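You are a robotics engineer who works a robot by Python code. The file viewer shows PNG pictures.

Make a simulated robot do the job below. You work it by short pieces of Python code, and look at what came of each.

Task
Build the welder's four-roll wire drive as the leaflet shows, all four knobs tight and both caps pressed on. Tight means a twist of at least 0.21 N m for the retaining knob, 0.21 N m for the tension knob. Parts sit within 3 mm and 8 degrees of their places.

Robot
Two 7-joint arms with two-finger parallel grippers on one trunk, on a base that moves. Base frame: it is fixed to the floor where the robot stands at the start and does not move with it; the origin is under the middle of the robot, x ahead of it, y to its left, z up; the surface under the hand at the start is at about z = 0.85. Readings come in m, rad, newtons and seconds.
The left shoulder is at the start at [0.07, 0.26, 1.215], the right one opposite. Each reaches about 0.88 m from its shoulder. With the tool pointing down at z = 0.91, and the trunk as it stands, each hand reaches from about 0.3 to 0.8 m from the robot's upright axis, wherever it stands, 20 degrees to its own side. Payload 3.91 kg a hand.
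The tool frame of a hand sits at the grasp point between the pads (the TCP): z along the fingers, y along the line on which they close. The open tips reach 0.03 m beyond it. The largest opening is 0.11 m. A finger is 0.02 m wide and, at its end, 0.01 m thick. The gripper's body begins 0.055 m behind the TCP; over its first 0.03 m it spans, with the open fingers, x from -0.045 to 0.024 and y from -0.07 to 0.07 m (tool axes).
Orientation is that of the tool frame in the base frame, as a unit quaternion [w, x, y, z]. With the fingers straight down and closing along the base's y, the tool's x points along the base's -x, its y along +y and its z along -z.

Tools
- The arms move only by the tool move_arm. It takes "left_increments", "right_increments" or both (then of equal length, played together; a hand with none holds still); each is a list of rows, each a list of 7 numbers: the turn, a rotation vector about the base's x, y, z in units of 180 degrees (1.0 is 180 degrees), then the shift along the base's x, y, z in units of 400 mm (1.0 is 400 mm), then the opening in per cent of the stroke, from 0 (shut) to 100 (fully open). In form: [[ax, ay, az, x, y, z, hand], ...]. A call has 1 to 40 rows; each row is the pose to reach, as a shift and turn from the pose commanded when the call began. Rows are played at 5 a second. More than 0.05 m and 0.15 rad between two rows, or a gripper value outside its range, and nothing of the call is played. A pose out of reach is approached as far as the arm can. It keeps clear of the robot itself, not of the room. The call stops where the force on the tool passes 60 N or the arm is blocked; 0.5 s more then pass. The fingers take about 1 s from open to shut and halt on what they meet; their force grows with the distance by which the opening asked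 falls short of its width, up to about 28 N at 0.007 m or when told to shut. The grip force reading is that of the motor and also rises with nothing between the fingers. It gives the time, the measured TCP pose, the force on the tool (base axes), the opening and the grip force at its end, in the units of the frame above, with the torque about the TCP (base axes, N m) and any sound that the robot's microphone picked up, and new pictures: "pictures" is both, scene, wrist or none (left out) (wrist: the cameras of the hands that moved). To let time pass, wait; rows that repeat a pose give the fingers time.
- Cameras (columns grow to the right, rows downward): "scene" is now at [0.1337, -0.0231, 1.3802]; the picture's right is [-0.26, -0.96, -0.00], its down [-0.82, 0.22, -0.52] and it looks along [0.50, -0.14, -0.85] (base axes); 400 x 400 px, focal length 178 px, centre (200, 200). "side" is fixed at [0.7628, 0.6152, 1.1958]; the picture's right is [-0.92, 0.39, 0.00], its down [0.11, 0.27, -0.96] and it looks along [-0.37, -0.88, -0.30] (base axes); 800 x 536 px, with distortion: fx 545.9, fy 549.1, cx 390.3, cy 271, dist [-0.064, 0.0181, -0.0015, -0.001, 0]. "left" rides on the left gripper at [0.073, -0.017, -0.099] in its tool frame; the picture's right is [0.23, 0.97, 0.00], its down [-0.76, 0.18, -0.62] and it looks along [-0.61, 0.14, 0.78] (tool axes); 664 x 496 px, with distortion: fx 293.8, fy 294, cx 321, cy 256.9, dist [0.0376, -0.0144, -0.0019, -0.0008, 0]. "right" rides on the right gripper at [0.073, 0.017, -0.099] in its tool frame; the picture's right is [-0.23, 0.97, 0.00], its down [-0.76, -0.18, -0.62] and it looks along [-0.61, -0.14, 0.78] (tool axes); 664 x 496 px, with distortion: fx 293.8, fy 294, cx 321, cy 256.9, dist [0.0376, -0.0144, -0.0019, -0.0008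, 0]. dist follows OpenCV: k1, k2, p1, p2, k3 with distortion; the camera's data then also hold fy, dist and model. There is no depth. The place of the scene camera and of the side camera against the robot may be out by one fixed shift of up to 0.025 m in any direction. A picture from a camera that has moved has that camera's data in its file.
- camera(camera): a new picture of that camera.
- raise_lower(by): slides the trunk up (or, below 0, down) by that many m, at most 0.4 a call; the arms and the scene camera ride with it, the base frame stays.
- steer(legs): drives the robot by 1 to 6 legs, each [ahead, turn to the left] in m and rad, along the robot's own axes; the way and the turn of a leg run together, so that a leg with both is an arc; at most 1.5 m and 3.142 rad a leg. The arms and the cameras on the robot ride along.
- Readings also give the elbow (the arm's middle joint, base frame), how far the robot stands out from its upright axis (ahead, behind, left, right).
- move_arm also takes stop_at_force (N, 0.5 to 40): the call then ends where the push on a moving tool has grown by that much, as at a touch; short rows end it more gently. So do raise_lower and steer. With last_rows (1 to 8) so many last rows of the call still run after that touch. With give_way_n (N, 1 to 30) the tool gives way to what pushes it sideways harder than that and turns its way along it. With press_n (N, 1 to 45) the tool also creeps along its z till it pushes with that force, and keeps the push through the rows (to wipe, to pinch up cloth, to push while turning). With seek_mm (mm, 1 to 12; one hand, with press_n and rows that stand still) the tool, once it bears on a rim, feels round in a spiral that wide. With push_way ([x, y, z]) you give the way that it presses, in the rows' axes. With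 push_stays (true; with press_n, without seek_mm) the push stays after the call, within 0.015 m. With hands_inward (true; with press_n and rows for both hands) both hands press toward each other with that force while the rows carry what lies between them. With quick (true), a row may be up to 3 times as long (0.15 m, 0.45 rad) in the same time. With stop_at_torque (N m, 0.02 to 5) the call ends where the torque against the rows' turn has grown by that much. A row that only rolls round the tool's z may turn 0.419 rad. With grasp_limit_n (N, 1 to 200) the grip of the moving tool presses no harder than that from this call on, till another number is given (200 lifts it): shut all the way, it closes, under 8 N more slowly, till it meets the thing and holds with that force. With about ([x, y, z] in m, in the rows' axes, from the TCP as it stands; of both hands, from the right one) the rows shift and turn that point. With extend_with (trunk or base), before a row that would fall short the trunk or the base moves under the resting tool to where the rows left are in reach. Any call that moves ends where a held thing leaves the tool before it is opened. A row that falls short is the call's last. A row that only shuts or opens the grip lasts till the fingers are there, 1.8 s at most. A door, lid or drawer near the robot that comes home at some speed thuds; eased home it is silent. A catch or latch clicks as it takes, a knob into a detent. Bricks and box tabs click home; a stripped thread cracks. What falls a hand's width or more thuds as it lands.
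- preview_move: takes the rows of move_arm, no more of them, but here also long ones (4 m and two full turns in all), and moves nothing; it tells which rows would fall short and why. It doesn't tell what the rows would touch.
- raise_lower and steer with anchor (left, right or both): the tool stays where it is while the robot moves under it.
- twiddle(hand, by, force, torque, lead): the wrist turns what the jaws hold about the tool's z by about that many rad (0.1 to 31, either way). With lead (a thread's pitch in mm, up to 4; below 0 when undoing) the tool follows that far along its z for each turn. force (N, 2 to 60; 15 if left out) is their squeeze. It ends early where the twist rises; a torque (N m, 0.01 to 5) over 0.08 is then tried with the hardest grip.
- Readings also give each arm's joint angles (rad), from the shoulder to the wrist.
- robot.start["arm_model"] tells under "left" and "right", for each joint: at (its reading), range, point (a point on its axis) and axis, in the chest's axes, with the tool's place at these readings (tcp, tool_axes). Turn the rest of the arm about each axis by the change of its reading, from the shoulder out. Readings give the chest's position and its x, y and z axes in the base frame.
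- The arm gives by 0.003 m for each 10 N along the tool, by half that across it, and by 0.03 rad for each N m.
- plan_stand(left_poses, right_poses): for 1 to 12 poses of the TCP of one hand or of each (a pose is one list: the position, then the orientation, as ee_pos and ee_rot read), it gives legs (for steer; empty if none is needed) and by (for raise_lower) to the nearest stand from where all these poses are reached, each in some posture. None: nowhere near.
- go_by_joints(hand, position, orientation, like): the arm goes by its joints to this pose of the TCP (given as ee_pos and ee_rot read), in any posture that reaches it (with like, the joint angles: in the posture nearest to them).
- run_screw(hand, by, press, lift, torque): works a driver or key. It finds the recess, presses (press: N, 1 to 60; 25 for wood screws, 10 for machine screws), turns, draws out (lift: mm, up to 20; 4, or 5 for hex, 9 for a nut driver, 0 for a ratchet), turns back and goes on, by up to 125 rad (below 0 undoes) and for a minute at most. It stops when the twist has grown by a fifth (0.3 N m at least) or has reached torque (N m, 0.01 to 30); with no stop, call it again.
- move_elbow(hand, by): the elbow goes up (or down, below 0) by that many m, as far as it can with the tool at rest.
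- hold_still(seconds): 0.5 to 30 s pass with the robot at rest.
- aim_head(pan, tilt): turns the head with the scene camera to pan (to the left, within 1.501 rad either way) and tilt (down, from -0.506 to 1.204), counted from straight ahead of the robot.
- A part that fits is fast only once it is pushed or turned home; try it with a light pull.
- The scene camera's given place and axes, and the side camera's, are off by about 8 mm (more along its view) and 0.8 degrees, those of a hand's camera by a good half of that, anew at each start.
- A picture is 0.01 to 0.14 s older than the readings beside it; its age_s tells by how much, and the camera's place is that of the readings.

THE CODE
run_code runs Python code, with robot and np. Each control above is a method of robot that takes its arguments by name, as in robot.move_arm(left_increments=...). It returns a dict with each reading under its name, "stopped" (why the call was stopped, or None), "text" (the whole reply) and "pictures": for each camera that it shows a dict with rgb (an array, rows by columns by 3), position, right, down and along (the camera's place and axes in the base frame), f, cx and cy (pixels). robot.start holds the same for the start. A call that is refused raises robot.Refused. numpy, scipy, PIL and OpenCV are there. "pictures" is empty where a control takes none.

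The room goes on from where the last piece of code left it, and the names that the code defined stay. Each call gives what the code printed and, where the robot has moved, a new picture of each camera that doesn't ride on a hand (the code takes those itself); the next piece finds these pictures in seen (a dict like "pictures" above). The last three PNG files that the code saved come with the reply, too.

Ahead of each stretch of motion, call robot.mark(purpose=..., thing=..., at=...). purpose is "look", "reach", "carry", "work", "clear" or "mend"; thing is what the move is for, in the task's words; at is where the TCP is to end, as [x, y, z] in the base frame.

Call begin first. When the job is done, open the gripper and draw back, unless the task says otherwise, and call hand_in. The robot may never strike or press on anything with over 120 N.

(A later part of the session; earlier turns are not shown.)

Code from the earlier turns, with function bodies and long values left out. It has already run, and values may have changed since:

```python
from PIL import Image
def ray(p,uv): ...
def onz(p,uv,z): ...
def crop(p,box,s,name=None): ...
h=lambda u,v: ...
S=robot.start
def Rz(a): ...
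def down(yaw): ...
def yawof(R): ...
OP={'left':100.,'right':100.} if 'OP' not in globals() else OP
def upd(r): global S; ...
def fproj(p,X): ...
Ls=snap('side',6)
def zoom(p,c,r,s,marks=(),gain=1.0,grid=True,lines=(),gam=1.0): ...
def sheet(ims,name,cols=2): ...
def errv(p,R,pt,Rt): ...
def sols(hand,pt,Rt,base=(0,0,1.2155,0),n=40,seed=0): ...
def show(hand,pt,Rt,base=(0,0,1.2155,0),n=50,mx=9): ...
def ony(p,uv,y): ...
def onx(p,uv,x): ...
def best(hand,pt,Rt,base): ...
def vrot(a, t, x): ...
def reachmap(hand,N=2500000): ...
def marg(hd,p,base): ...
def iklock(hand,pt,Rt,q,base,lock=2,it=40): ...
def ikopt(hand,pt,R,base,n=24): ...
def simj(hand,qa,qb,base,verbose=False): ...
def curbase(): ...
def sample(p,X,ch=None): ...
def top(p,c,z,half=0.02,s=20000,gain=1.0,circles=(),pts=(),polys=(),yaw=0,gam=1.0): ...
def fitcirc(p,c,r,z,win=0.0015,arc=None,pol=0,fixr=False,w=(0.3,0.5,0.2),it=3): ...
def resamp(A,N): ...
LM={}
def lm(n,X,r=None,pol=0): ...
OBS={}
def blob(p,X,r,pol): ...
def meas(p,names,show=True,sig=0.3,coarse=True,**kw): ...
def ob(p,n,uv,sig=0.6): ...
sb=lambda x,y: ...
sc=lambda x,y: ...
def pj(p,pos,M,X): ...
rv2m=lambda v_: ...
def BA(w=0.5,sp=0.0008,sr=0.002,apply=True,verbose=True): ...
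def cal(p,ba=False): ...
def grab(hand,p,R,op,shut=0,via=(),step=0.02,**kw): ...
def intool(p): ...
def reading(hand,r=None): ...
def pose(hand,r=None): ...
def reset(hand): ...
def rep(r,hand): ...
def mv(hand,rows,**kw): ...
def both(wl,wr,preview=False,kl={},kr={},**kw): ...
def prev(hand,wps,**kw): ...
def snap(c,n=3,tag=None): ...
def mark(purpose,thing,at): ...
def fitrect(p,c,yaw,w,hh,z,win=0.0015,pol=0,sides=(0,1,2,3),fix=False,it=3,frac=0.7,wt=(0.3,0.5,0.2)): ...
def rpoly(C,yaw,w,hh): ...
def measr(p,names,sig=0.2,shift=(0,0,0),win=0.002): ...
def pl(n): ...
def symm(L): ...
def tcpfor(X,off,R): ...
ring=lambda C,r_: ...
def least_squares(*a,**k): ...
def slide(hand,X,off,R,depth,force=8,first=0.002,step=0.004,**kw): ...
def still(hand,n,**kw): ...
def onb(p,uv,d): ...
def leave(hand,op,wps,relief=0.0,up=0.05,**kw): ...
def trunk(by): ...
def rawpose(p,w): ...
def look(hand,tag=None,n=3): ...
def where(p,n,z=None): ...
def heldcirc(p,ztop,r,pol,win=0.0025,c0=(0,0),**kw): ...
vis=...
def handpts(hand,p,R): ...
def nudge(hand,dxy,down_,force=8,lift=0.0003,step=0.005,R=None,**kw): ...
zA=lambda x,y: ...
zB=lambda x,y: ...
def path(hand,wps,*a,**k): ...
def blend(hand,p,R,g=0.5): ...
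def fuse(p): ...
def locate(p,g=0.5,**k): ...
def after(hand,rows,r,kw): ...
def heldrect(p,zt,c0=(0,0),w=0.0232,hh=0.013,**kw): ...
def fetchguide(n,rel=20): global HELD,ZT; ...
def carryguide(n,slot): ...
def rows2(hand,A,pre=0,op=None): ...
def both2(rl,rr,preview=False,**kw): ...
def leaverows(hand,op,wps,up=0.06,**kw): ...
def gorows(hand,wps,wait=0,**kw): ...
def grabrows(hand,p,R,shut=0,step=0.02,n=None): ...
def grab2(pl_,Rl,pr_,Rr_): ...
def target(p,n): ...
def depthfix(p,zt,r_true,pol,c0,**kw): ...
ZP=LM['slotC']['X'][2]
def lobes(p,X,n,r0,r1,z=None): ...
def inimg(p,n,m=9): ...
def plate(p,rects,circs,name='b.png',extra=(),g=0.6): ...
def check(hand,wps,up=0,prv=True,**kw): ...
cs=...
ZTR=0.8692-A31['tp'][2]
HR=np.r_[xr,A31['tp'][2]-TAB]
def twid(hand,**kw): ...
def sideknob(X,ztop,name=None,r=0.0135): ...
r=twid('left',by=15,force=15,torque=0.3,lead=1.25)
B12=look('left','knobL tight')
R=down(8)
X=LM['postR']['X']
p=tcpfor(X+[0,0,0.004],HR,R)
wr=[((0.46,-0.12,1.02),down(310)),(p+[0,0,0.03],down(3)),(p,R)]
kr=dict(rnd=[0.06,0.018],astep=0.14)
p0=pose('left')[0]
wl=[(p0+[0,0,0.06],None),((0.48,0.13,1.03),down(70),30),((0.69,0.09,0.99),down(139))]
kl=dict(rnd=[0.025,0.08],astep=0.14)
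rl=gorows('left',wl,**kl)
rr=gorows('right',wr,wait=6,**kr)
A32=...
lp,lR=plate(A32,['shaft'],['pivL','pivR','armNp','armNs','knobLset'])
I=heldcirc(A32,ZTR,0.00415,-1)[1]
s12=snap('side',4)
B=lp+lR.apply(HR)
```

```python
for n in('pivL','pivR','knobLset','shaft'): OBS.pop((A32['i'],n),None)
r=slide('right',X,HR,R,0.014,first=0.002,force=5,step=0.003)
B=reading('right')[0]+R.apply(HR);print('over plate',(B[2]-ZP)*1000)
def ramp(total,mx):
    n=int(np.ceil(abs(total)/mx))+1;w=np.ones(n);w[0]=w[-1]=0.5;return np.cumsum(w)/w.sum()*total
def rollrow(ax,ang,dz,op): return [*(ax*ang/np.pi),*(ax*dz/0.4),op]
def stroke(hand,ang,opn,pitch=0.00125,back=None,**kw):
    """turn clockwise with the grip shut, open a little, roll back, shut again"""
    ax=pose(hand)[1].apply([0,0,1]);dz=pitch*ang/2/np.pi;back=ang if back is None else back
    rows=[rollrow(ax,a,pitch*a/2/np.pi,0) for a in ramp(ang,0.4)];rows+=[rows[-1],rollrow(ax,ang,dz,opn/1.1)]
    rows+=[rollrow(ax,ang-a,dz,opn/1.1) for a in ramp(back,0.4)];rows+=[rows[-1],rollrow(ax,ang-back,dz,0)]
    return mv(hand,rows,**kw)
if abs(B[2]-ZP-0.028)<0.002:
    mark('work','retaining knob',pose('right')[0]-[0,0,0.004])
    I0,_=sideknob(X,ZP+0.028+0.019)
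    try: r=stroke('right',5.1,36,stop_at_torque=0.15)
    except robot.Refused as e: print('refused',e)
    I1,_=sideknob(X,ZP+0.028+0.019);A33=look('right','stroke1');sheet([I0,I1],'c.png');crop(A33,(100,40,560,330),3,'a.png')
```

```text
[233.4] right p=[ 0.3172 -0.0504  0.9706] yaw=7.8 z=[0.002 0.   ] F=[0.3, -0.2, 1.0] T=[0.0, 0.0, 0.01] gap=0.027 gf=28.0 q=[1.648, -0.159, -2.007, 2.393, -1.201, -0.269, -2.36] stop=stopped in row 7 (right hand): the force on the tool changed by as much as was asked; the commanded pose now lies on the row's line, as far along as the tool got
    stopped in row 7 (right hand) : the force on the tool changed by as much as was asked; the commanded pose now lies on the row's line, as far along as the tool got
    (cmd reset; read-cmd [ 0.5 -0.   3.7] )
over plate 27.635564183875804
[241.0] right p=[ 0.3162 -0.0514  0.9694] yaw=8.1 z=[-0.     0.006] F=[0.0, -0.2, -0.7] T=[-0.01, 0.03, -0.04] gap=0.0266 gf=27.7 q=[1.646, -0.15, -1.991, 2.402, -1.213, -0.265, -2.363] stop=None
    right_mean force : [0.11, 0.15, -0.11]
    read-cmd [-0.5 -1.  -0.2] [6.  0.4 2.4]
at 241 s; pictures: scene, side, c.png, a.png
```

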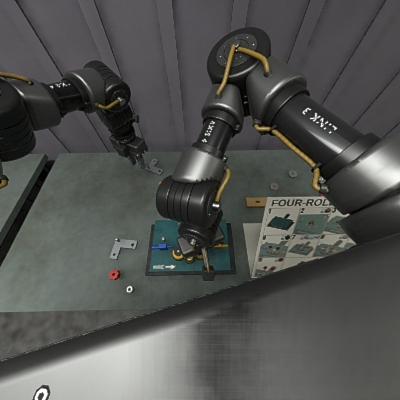

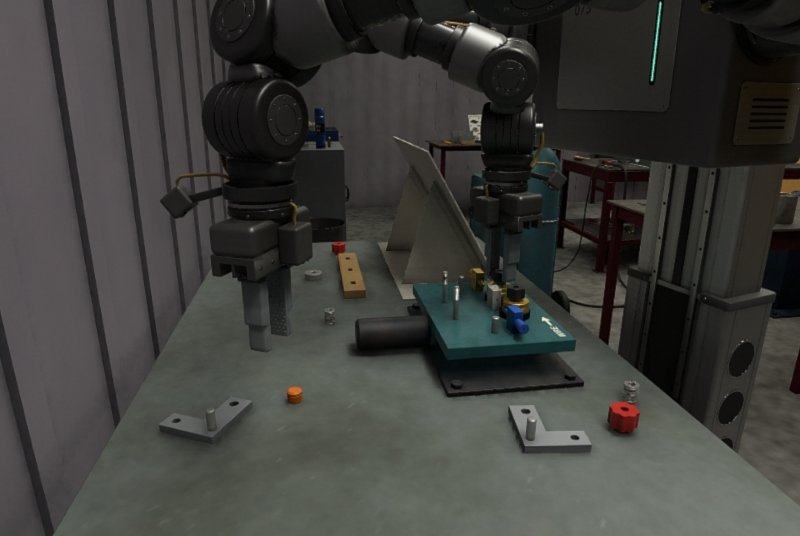

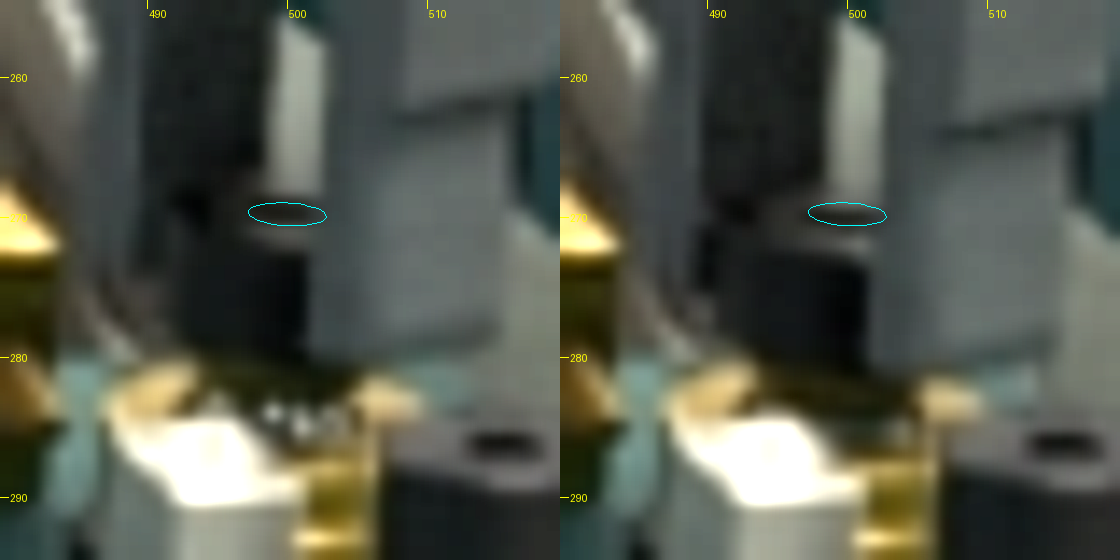

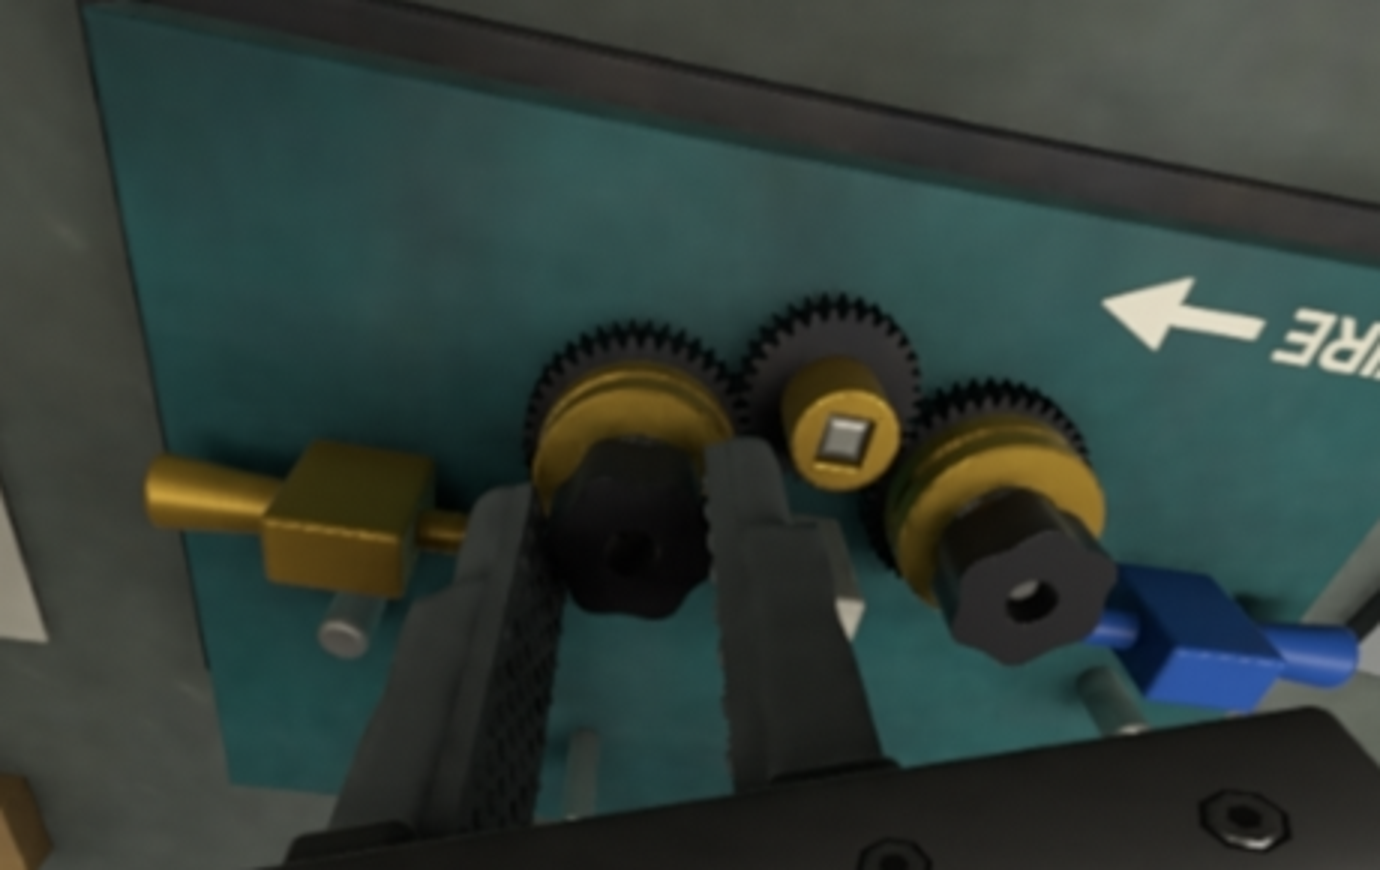

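```python
AX=np.array([0,0,-1.])
def stroke(hand,ang,opn,pitch=0.00125,back=None,**kw):
    dz=pitch*ang/2/np.pi;back=ang if back is None else back
    rows=[rollrow(AX,a,pitch*a/2/np.pi,0) for a in ramp(ang,0.4)];rows+=[rows[-1],rollrow(AX,ang,dz,opn/1.1)]
    rows+=[rollrow(AX,ang-a,dz,opn/1.1) for a in ramp(back,0.4)];rows+=[rows[-1],rollrow(AX,ang-back,dz,0)]
    return mv(hand,rows,**kw)
for k in range(2):
    r=stroke('right',5.1,36,stop_at_torque=0.15)
    if r['stopped']: break
I2,_=sideknob(X,ZP+0.028+0.019);A33=look('right','stroke3');sheet([I0,I1,I2],'c.png',3);crop(A33,(100,40,560,330),3,'a.png')
```

```text
[248.4] right p=[ 0.3153 -0.0504  0.9684] yaw=8.1 z=[0. 0.] F=[-1.7, 2.2, 1.3] T=[-0.01, -0.02, 0.07] gap=0.0261 gf=27.9 q=[1.662, -0.152, -1.972, 2.414, -1.22, -0.243, -2.347] stop=None
    right_mean force : [-0.2, 0.3, -0.14]
    read-cmd [-1.2  0.3 -0.2] [-2.9 -0.6  1.2]
[255.8] right p=[ 0.3164 -0.0505  0.9686] yaw=8.0 z=[0.002 0.   ] F=[0.1, -1.2, 0.0] T=[-0.03, 0.01, -0.01] gap=0.0267 gf=28.1 q=[1.66, -0.154, -1.972, 2.41, -1.223, -0.243, -2.347] stop=None
    right_mean force : [0.12, -0.52, 0.24]
    read-cmd [-0.1  0.2  1.1] [-2.7 -2.6 -1. ]
at 256 s; pictures: scene, side, c.png, a.png
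```

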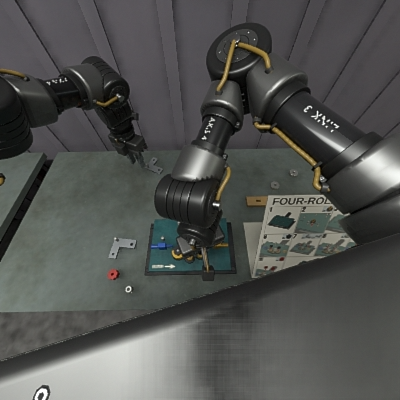

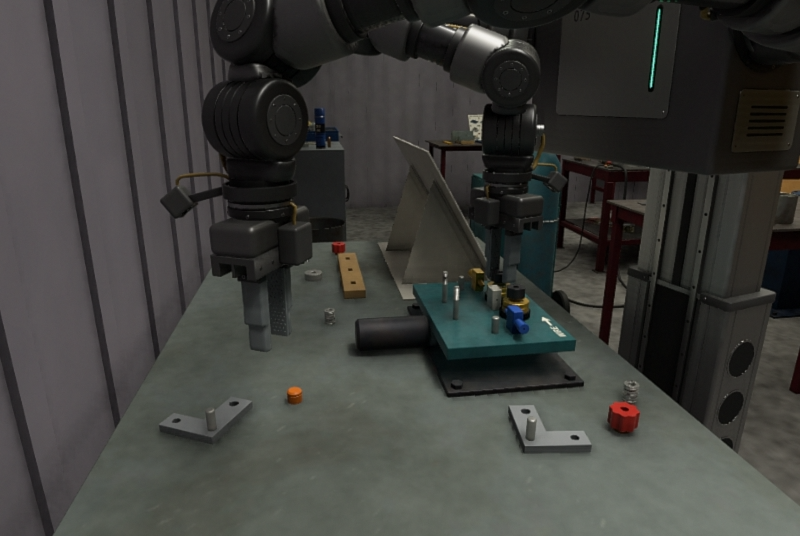

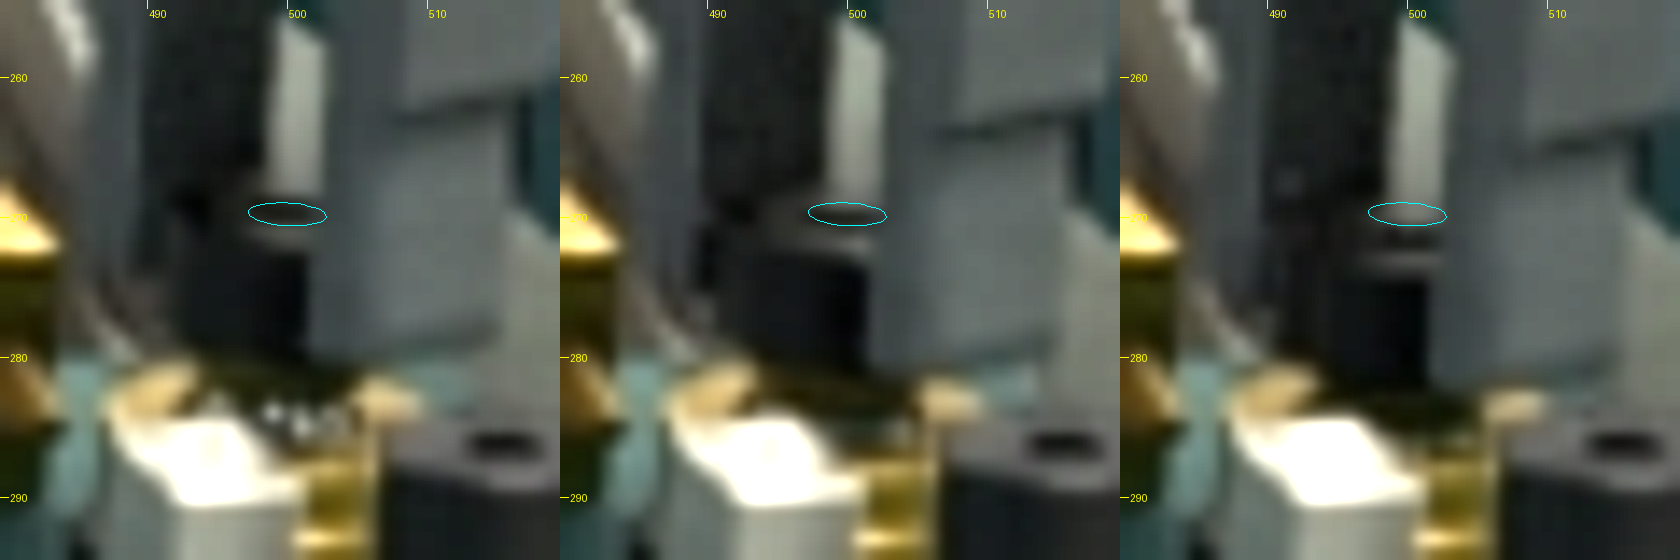

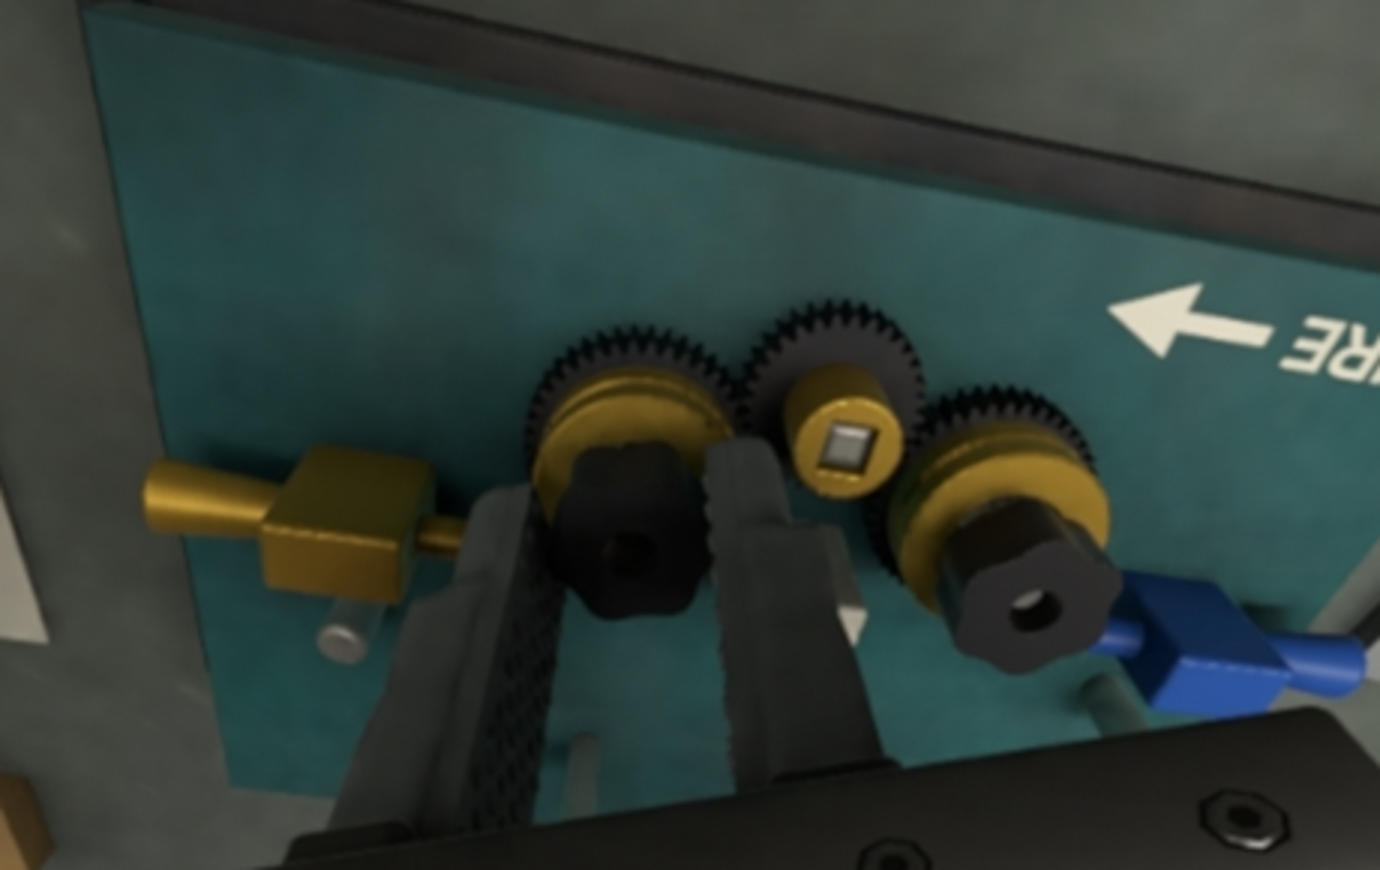

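```python
def finalstroke(hand,fast,slow,tq,sr=0.085,pitch=0.00125):
    ang=list(np.linspace(0,fast,int(np.ceil(fast/0.28))+1)[1:]) if fast>0 else []
    ang+=list(fast+np.arange(1,int(slow/sr)+1)*sr);ang=ang[:40]
    y0=np.array(S[hand+'_joint angles'])[6]
    r=mv(hand,[rollrow(AX,a,pitch*a/2/np.pi,0) for a in ang],stop_at_torque=tq)
    print('turned',round(abs(S[hand+'_joint angles'][6]-y0),3),'of',round(ang[-1],2));return r
r=finalstroke('right',2.8,2.4,0.25)
A34=look('right','final');I3,_=sideknob(X,ZP+0.024+0.019);I3.save('c.png');crop(A34,(100,40,560,330),3,'a.png')
```

```text
[263.2] right p=[ 0.3168 -0.0501  0.9675] yaw=153.3 z=[ 0.002 -0.   ] F=[2.1, -0.6, 1.4] T=[-0.07, 0.01, -0.15] gap=0.0265 gf=27.8 q=[1.737, -0.188, -2.051, 2.407, -1.098, -0.253, 1.391] stop=stopped in row 22 (right hand): the torque grew by the amount asked; the commanded pose is now the measured one
    stopped in row 22 (right hand) : the torque grew by the amount asked; the commanded pose is now the measured one
    (cmd reset; read-cmd [0.5 0.5 0.6] )
turned 3.738 of 5.18
at 263 s; pictures: scene, side, c.png, a.png
```

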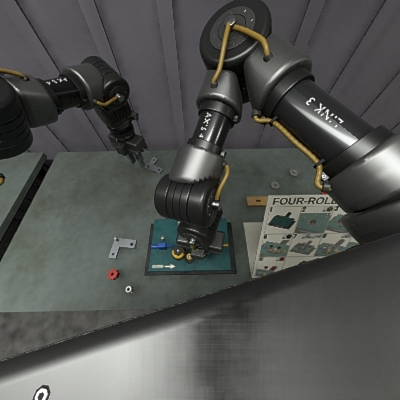

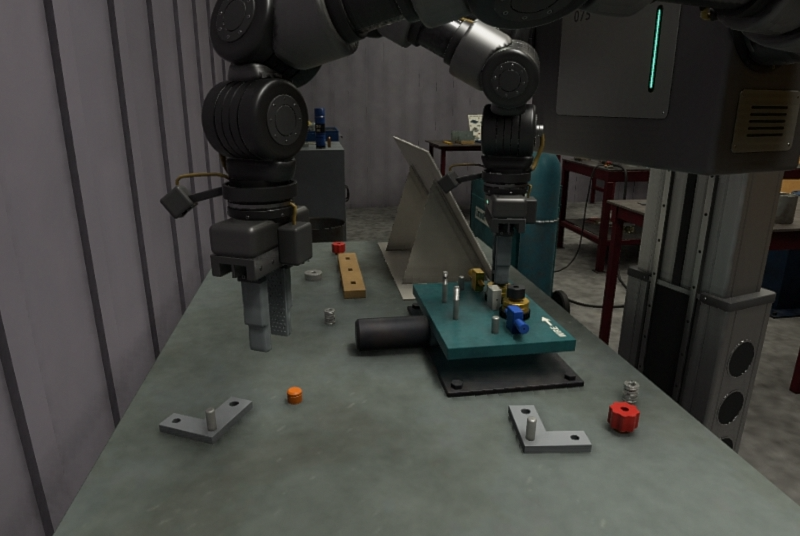

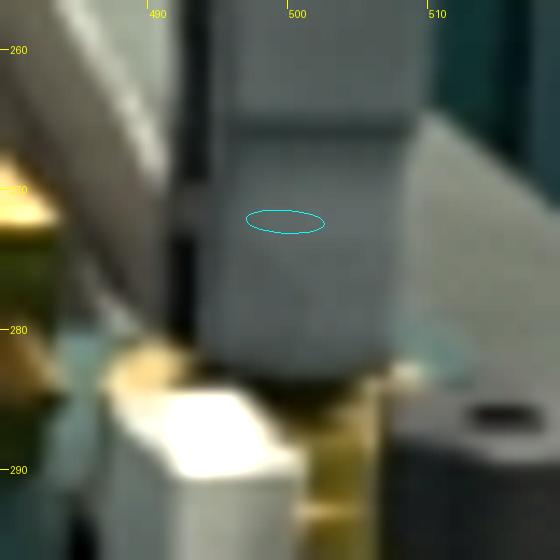

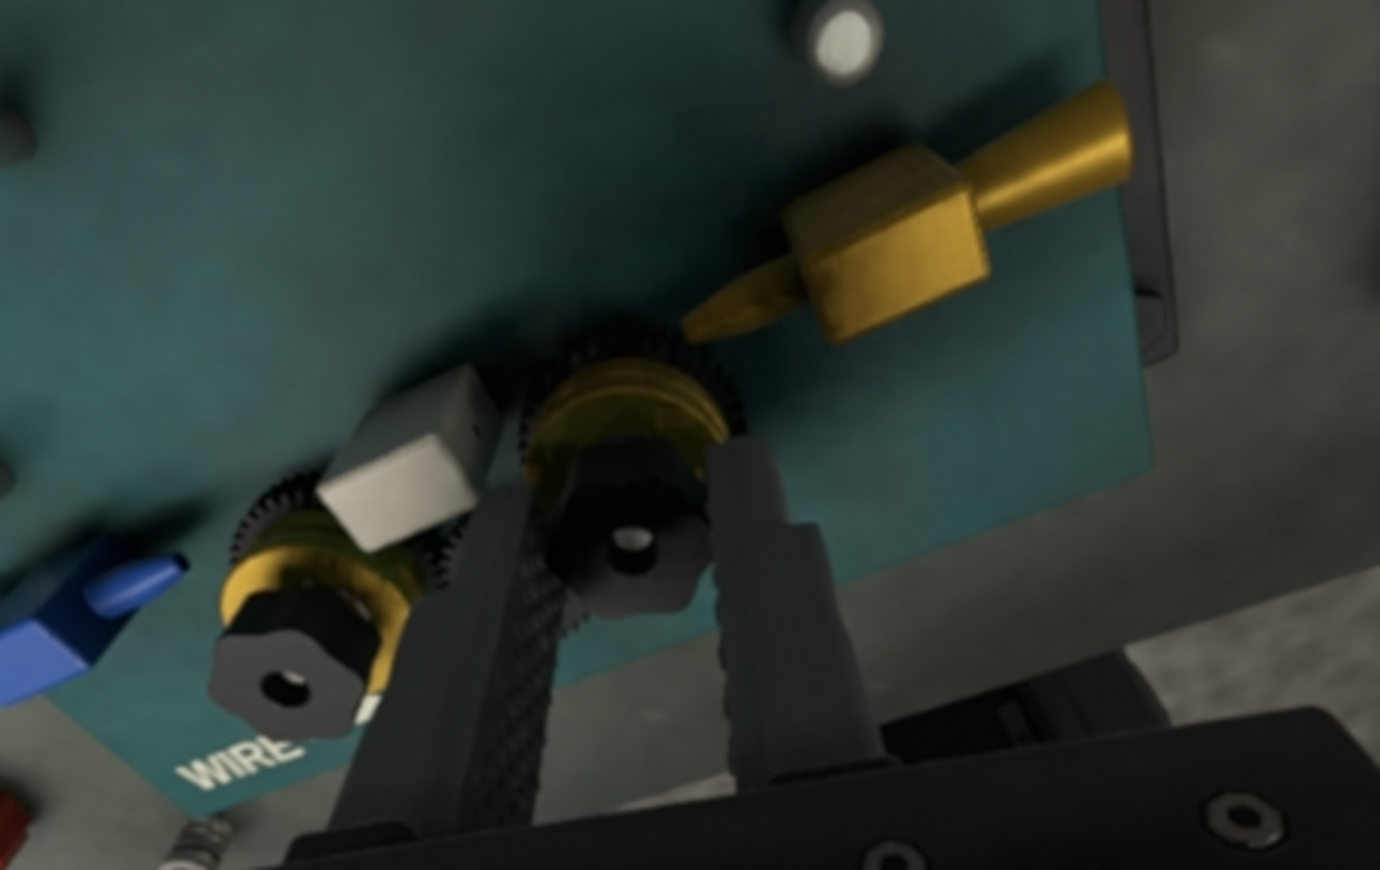

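```python
import inspect
mark('work','right retaining knob',pose('right')[0])
r=mv('right',[rollrow(AX,a,0,0) for a in (0.006,0.012,0.015,0.015,0.015)])
```

```text
[264.7] right p=[ 0.3168 -0.0501  0.9675] yaw=152.9 z=[ 0.003 -0.003] F=[-0.9, 0.6, -1.1] T=[0.02, -0.01, 0.13] gap=0.0265 gf=27.5 q=[1.737, -0.187, -2.051, 2.407, -1.098, -0.253, 1.396] stop=None
    right_mean force : [-0.91, -0.43, -0.27]
    read-cmd [ 0.3  0.4 -0.1] [-2.4 -1.   8.2]
at 265 s; pictures: scene, side
```

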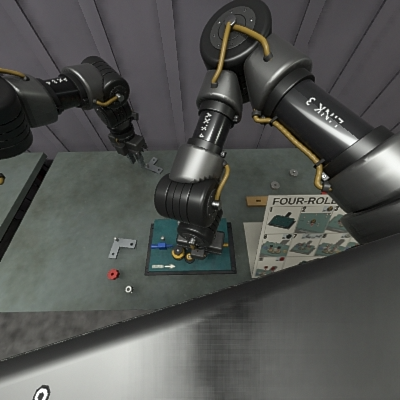

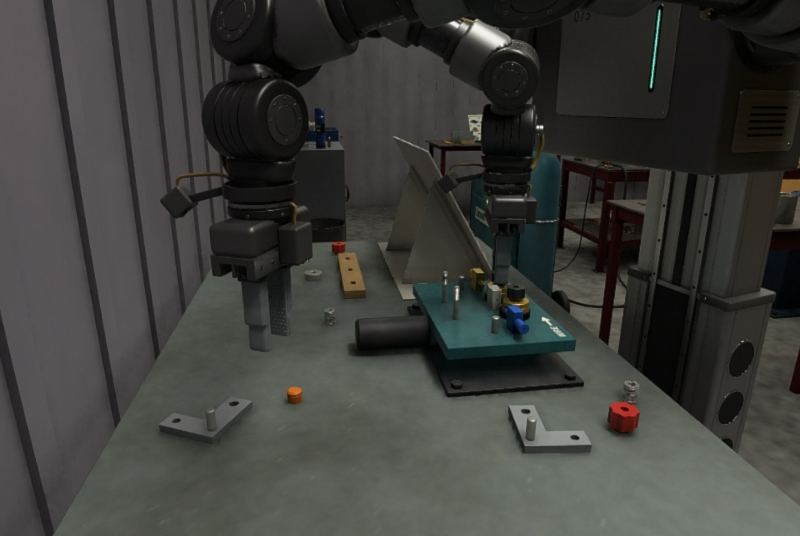

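```python
r=mv('right',[rollrow(AX,a,0,0) for a in (0.006,0.011,0.011,0.011)])
```

```text
[265.6] right p=[ 0.3168 -0.0501  0.9675] yaw=152.2 z=[ 0.004 -0.001] F=[-0.9, 0.3, 0.3] T=[0.01, -0.02, 0.09] gap=0.0265 gf=28.4 q=[1.737, -0.187, -2.051, 2.407, -1.098, -0.253, 1.408] stop=None
    right_mean force : [-1.15, 0.5, 0.21]
    read-cmd [ 0.2  0.3 -0. ] [ 0.2 -1.2  5. ]
at 266 s; pictures: scene, side
```

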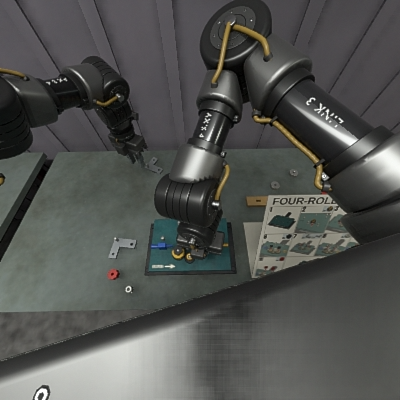

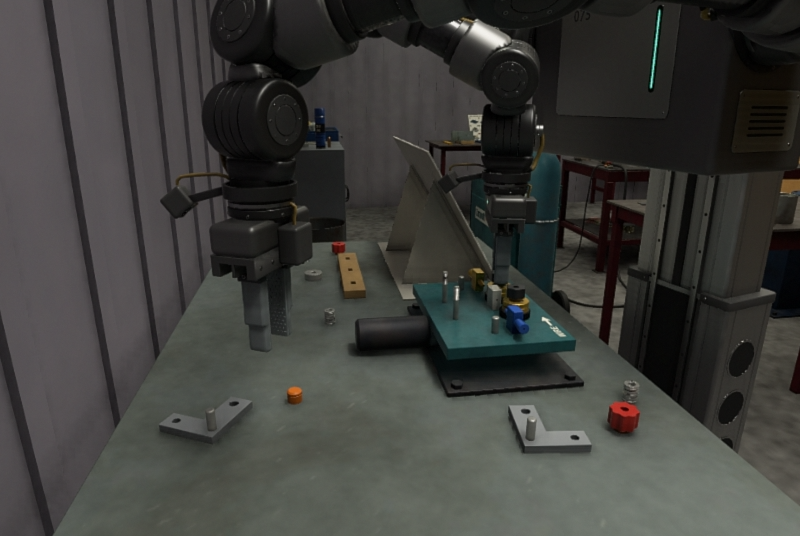

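```python
r=finalstroke('right',0,1.3,0.2,sr=0.04)
print(r['text'])
```

```text
[268.6] right p=[ 0.3167 -0.0501  0.9675] yaw=140.4 z=[ 0.001 -0.003] F=[-1.4, -0.6, -0.6] T=[0.02, -0.01, -0.05] gap=0.0265 gf=27.5 q=[1.737, -0.187, -2.053, 2.405, -1.096, -0.251, 1.614] stop=stopped in row 7 (right hand): the torque grew by the amount asked; the commanded pose is now the measured one
    stopped in row 7 (right hand) : the torque grew by the amount asked; the commanded pose is now the measured one
    (cmd reset; read-cmd [0.1 0.3 0.2] )
turned 0.206 of 1.28
clock: 268.6
left_ee_pos: [0.6895, 0.092, 0.9899]
left_ee_rot: [0.001, 0.937, -0.349, 0.0]
left_contact_force: [0.3, 0.3, -0.1]
left_wrist_torque: [-0.03, -0.01, -0.01]
left_finger_gap: 0.03
left_finger_force: 0.1
left_joint angles: [1.648, 0.0, -2.004, 0.946, -1.255, 0.314, -1.307]
left_elbow: [0.5057, 0.2355, 1.312]
right_ee_pos: [0.3167, -0.0501, 0.9675]
right_ee_rot: [0.001, 0.941, -0.339, 0.001]
right_contact_force: [-1.4, -0.6, -0.6]
right_wrist_torque: [0.02, -0.01, -0.05]
right_finger_gap: 0.0265
right_finger_force: 27.5
right_joint angles: [1.737, -0.187, -2.053, 2.405, -1.096, -0.251, 1.614]
right_elbow: [0.4921, -0.1627, 1.3428]
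right joints allow a turn about the tool's z of: [1.396, -4.538]
trunk travel left (down, up): [-0.807, 0.133]
robot x, y, heading: [0.0551, -0.0003, -0.001]
stands out: [0.726, 0.284, 0.327, 0.327]
chest position: [0.0563, 0.0006, 1.2975]
chest axes: [[1.0, 0.0021, -0.0001], [-0.0021, 1.0, 0.0], [0.0001, 0.0, 1.0]]
head pan, tilt: [-0.267, 1.025]
stopped in row 7 (right hand): the torque grew by the amount asked; the commanded pose is now the measured one
at 269 s; pictures: scene, side
```

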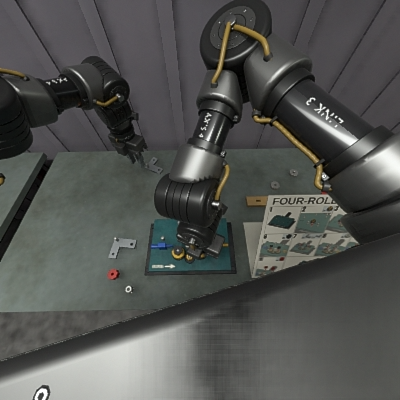

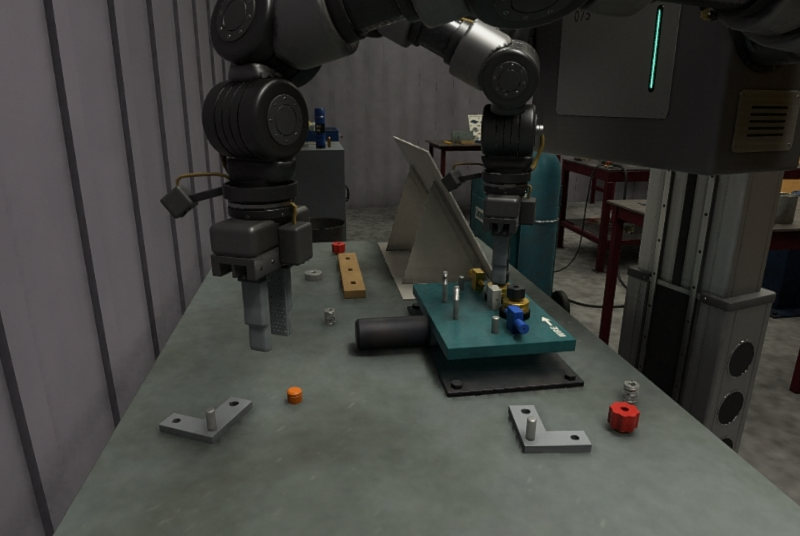

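```python
r=mv('right',[rollrow(AX,a,0,0) for a in (0.008,0.016,0.024)])
```

```text
[269.4] right p=[ 0.3167 -0.0501  0.9675] yaw=140.0 z=[ 0.003 -0.003] F=[2.1, -0.6, 0.7] T=[0.02, 0.03, 0.31] gap=0.0265 gf=27.6 q=[1.738, -0.188, -2.051, 2.407, -1.098, -0.253, 1.625] stop=None
    read-cmd [0.1 0.3 0. ] [-0.7 -1.9 17.7]
at 269 s; pictures: scene, side
```

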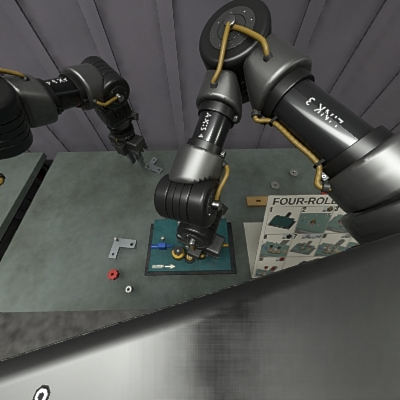

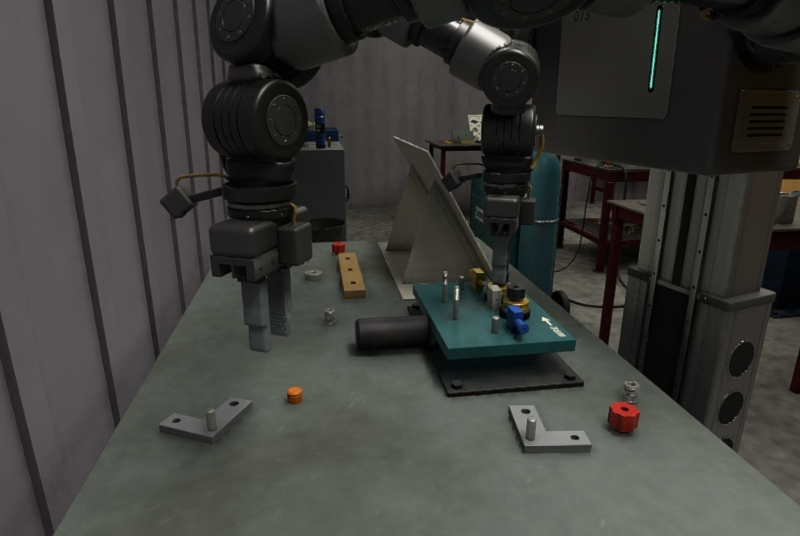

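```python
pA=look('left','armF hover');sA=snap('side',5)
Image.fromarray(pA['rgb']).resize((1328,992),Image.BICUBIC).save('a.png')
sheet([zoom(sA,(207,415),55,7,gain=1.8),zoom(sA,(548,428),55,7,gain=1.8)],'b.png',2)
for k in ['armFp','armFs','armNp','armNs','cap1','cap2','proll1','proll2','springL','springR','redL','redR','pivL','pivR','studL','studR']:
    print(k,LM.get(k))
print(list(LM))
```

```text
armFp {'X': array([0.729 , 0.0262, 0.8592]), 'r': 0.005, 'pol': -1, 'sd': array([0.0006, 0.0005, 0.001 ])}
armFs {'X': array([0.7939, 0.0399, 0.8594]), 'r': 0.004, 'pol': -1, 'sd': array([0.0006, 0.0005, 0.001 ])}
armNp {'X': array([0.4228, 0.172 , 0.8588]), 'r': 0.005, 'pol': -1, 'sd': array([0.0003, 0.0004, 0.0008])}
armNs {'X': array([0.4057, 0.236 , 0.859 ]), 'r': 0.004, 'pol': -1, 'sd': array([0.0004, 0.0005, 0.0008])}
cap1 {'X': array([0.6571, 0.03  , 0.8632]), 'r': 0.008, 'pol': 1, 'sd': array([0.0005, 0.0005, 0.0009])}
cap2 {'X': array([ 0.6311, -0.2184,  0.8628]), 'r': 0.008, 'pol': 1, 'sd': array([0.0006, 0.0007, 0.0013])}
proll1 {'X': array([ 0.5124, -0.4279,  0.8629]), 'r': 0.018, 'pol': 1, 'sd': array([0.0004, 0.0004, 0.0009])}
proll2 {'X': array([ 0.5503, -0.5369,  0.8628]), 'r': 0.018, 'pol': 1, 'sd': array([0.0004, 0.0004, 0.0009])}
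springL {'X': array([0.2801, 0.1896, 0.871 ]), 'r': 0.004, 'pol': -1, 'sd': array([0.0004, 0.0005, 0.0008])}
springR {'X': array([ 0.548 , -0.1904,  0.8705]), 'r': 0.004, 'pol': -1, 'sd': array([0.0004, 0.0004, 0.0009])}
redL {'X': array([0.3365, 0.234 , 0.8749]), 'r': 0.004, 'pol': -1, 'sd': array([0.0004, 0.0005, 0.0008])}
redR {'X': array([ 0.4086, -0.5874,  0.8756]), 'r': 0.004, 'pol': -1, 'sd': array([0.0005, 0.0005, 0.001 ])}
pivL {'X': array([0.3922, 0.0553, 0.9258]), 'r': 0.0034, 'pol': 1, 'sd': array([0.0002, 0.0003, 0.0007])}
pivR {'X': array([ 0.348 , -0.1132,  0.9258]), 'r': 0.0034, 'pol': 1, 'sd': array([0.0002, 0.0003, 0.0007])}
studL {'X': array([ 0.4177, -0.0062,  0.9522]), 'r': 0.003, 'pol': 1, 'sd': array([0.0002, 0.0002, 0.0007])}
studR {'X': array([ 0.4004, -0.0722,  0.9522]), 'r': 0.003, 'pol': 1, 'sd': array([0.0002, 0.0002, 0.0007])}
['pinion', 'proll1', 'proll2', 'carrier1', 'redR', 'rollR', 'rollL', 'cap1', 'redL', 'armNp', 'armNs', 'springR', 'armFp', 'armFs', 'studR', 'studL', 'pivL', 'carrier2', 'cap2', 'cFL', 'cFR', 'cNL', 'knobL', 'knobR', 'pivR', 'postL', 'postR', 'shaft', 'slotC', 'slotL', 'slotR', 'springL', 'brass', 'white', 'blue', 'knobLset']
at 269 s; pictures: a.png, b.png
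```

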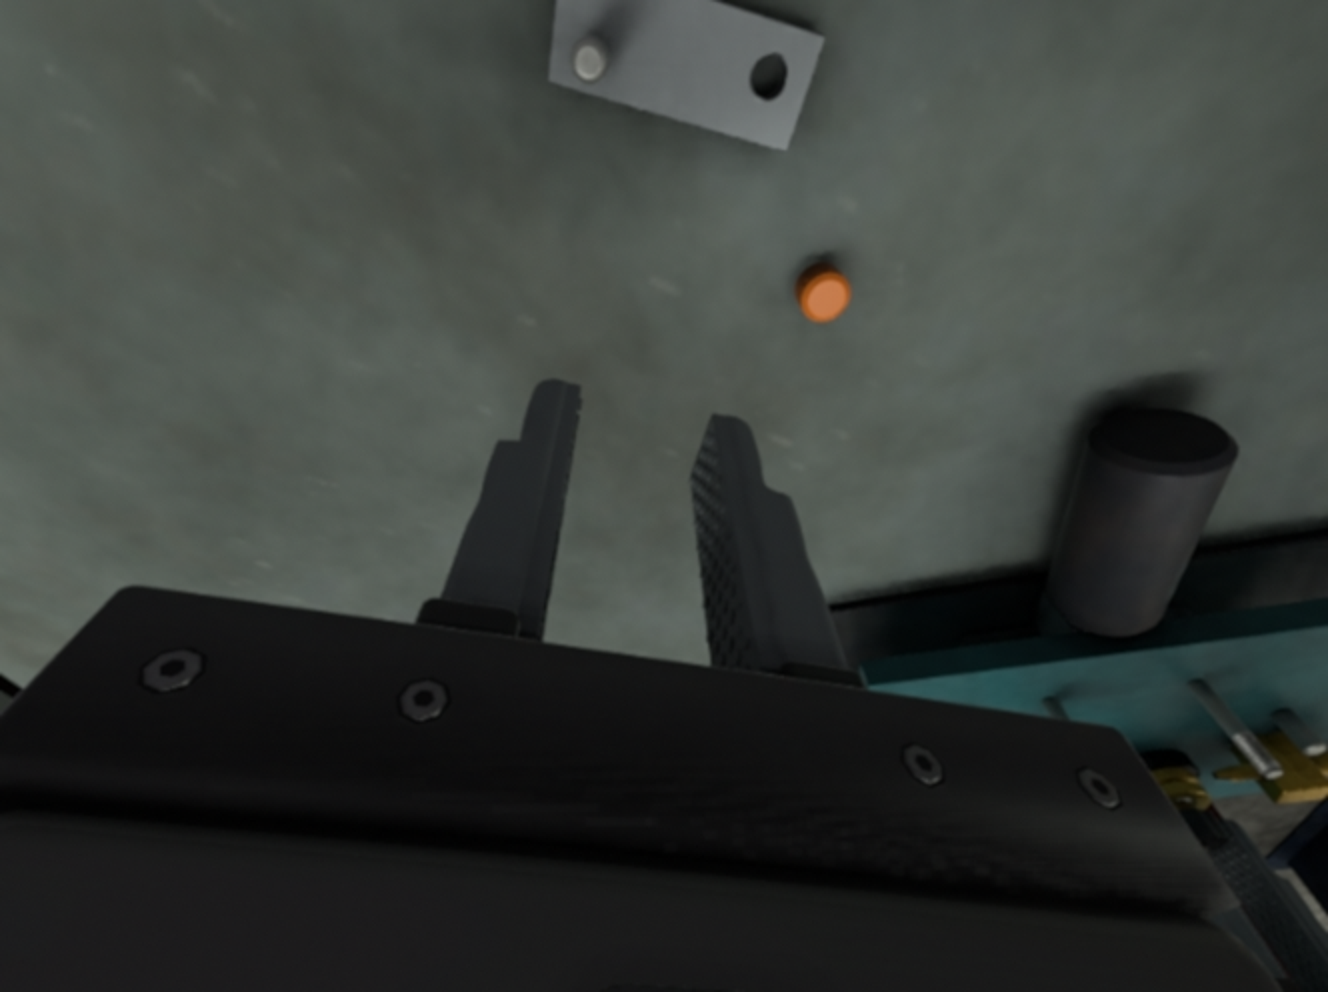

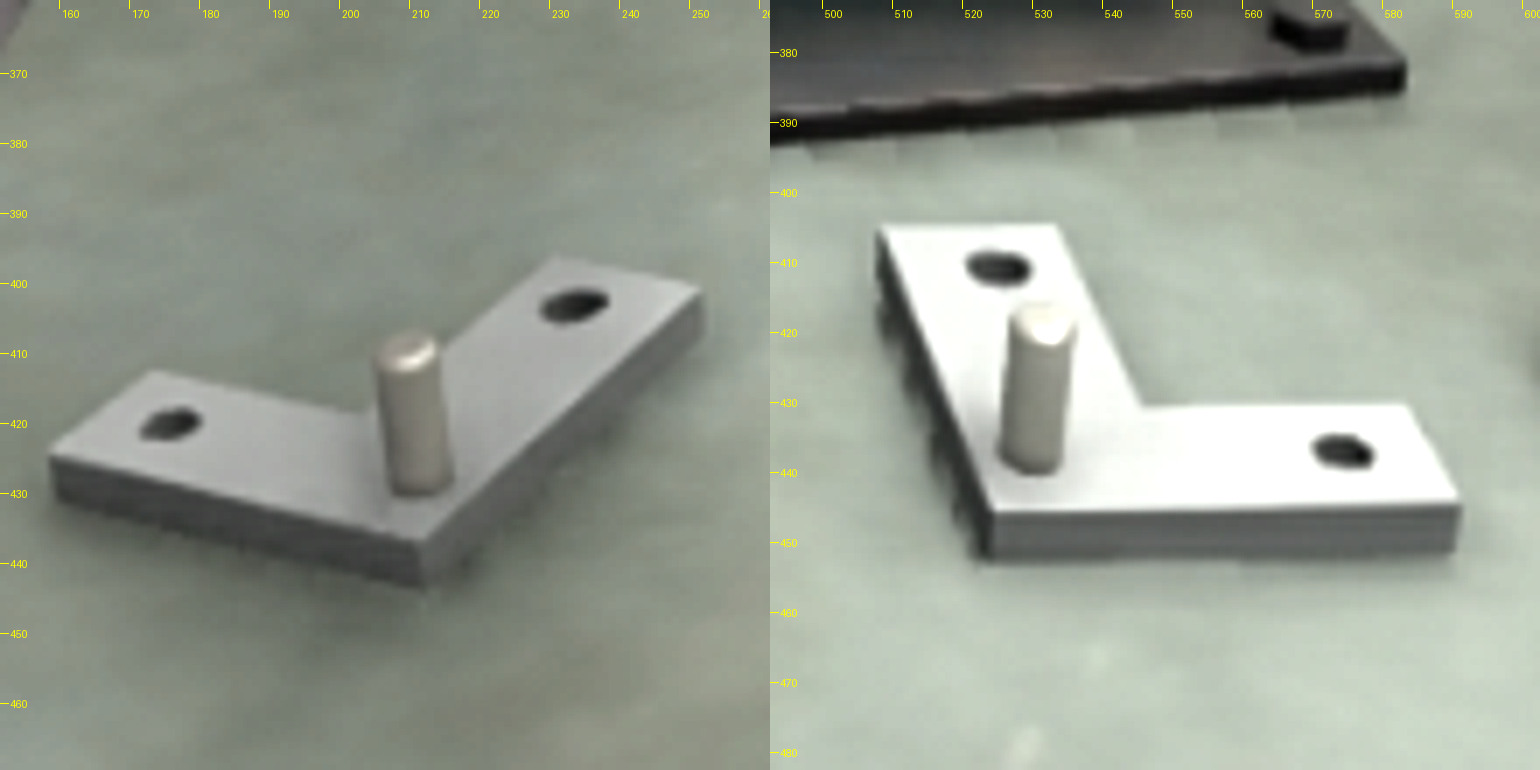

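```python
def zs(c,x,y,s=7,r=55): return np.array([c[0]-r+x/s-0.5,c[1]-r+y/s-0.5])
cF=(207,415);cN=(548,428)
cs=cal(Ls)
c=cal(pA)
# pin top of armF
o1,d1=ray(c,h(590,59));o2,d2=ray(cs,zs(cF,407,347))
A_=np.c_[d1,-d2];t=np.linalg.lstsq(A_,o2-o1,rcond=None)[0];print('pin top tri',o1+d1*t[0],o2+d2*t[1])
for nm,cc,pts in(('F',cF,[(50,452),(150,371),(368,413),(557,256),(701,288),(419,540),(420,484),(574,306),(170,424)]),('N',cN,[(877-770,226),(1056-770,225),(1141-770,408),(1408-770,403),(1462-770,501),(993-770,512),(1032-770,461),(998-770,269),(1343-770,451)])):
    P=np.array([onz(cs,zs(cc,*p_),0.858) for p_ in pts]);pin=P[6];e=(P[8]-pin);e/=np.linalg.norm(e);a=np.array([e[1],-e[0],0])
    print(nm,'pin',pin,'dir',np.degrees(np.arctan2(e[1],e[0])));print(np.c_[(P-pin)@a,(P-pin)@e].round(4)*1000)
    tp=(407,347) if nm=='F' else (1043-770,318);o,d=ray(cs,zs(cc,*tp));t=((pin-o)[:2]@d[:2])/(d[:2]@d[:2]);print('pin top',o+d*t)
    X=P[5];o,d=ray(cs,zs(cc,*((420,589) if nm=='F' else (990-770,561))));t=((X-o)[:2]@d[:2])/(d[:2]@d[:2]);print('bottom',o+d*t)
print([onz(c,h(*p_),0.858) for p_ in[(550,80),(787,150),(825,37),(769,76)]],onz(c,h(826,297),0.863))
print(robot.hold_still(seconds=0.5)['right_wrist_torque'])
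```

```text
pin top tri [0.758  0.0701 0.8823] [0.7577 0.0701 0.8823]
F pin [0.7583 0.0699 0.858 ] dir -41.90337545707169
[[-13.3  60.7]
 [ 11.6  61.9]
 [ 13.8  20.3]
 [ 66.   20.6]
 [ 65.5  -8.7]
 [-12.6  -9.1]
 [  0.    0. ]
 [ 53.1   8.3]
 [ -0.   48.2]]
pin top [0.7577 0.0699 0.8822]
bottom [0.7606 0.0853 0.8495]
N pin [0.4493 0.2179 0.858 ] dir 159.21700716772042
[[-67.5  -7.9]
 [-66.4  22.2]
 [-12.9  20.6]
 [-12.   62.5]
 [ 13.6  61.4]
 [ 12.4  -9.2]
 [  0.    0. ]
 [-53.4   8.9]
 [  0.   48. ]]
pin top [0.4496 0.2176 0.8827]
bottom [0.4621 0.2264 0.8495]
[array([0.7595, 0.0854, 0.858 ]), array([0.708 , 0.0266, 0.858 ]), array([0.7299, 0.0075, 0.858 ]), array([0.729 , 0.0253, 0.858 ])] [0.6579 0.0294 0.863 ]
[-0.05, 0.0, 0.18]
at 270 s; pictures: scene, side
```

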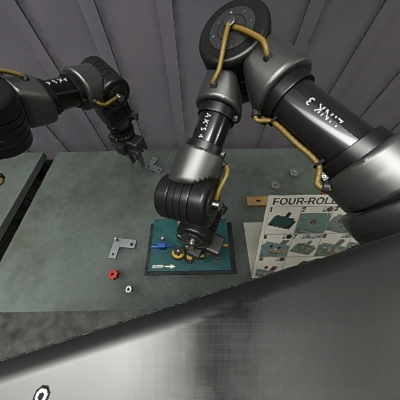

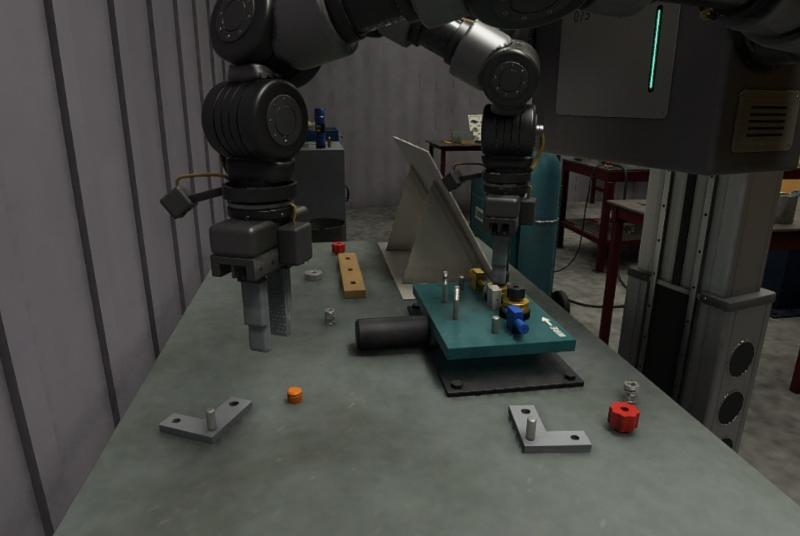

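```python
r=upd(robot.hold_still(seconds=0.5));rep(r,'right')
r=finalstroke('right',0,0.31,0.22,sr=0.025)
```

```text
[270.4] right p=[ 0.3167 -0.0501  0.9675] yaw=139.7 z=[ 0.002 -0.001] F=[2.2, -0.8, 1.5] T=[0.02, -0.04, 0.12] gap=0.0265 gf=28.4 q=[1.738, -0.19, -2.051, 2.407, -1.098, -0.251, 1.632] stop=None
    right_mean force : [2.34, -0.34, 0.64]
[272.7] right p=[ 0.3168 -0.0501  0.9675] yaw=133.3 z=[ 0.002 -0.001] F=[-0.7, -0.2, 0.8] T=[0.0, -0.02, -0.13] gap=0.0265 gf=28.2 q=[1.738, -0.187, -2.053, 2.405, -1.096, -0.251, 1.735] stop=stopped in row 6 (right hand): the torque grew by the amount asked; the commanded pose is now the measured one
    stopped in row 6 (right hand) : the torque grew by the amount asked; the commanded pose is now the measured one
    (cmd reset; read-cmd [0.2 0.2 0.1] )
turned 0.103 of 0.3
at 273 s; pictures: scene, side
```

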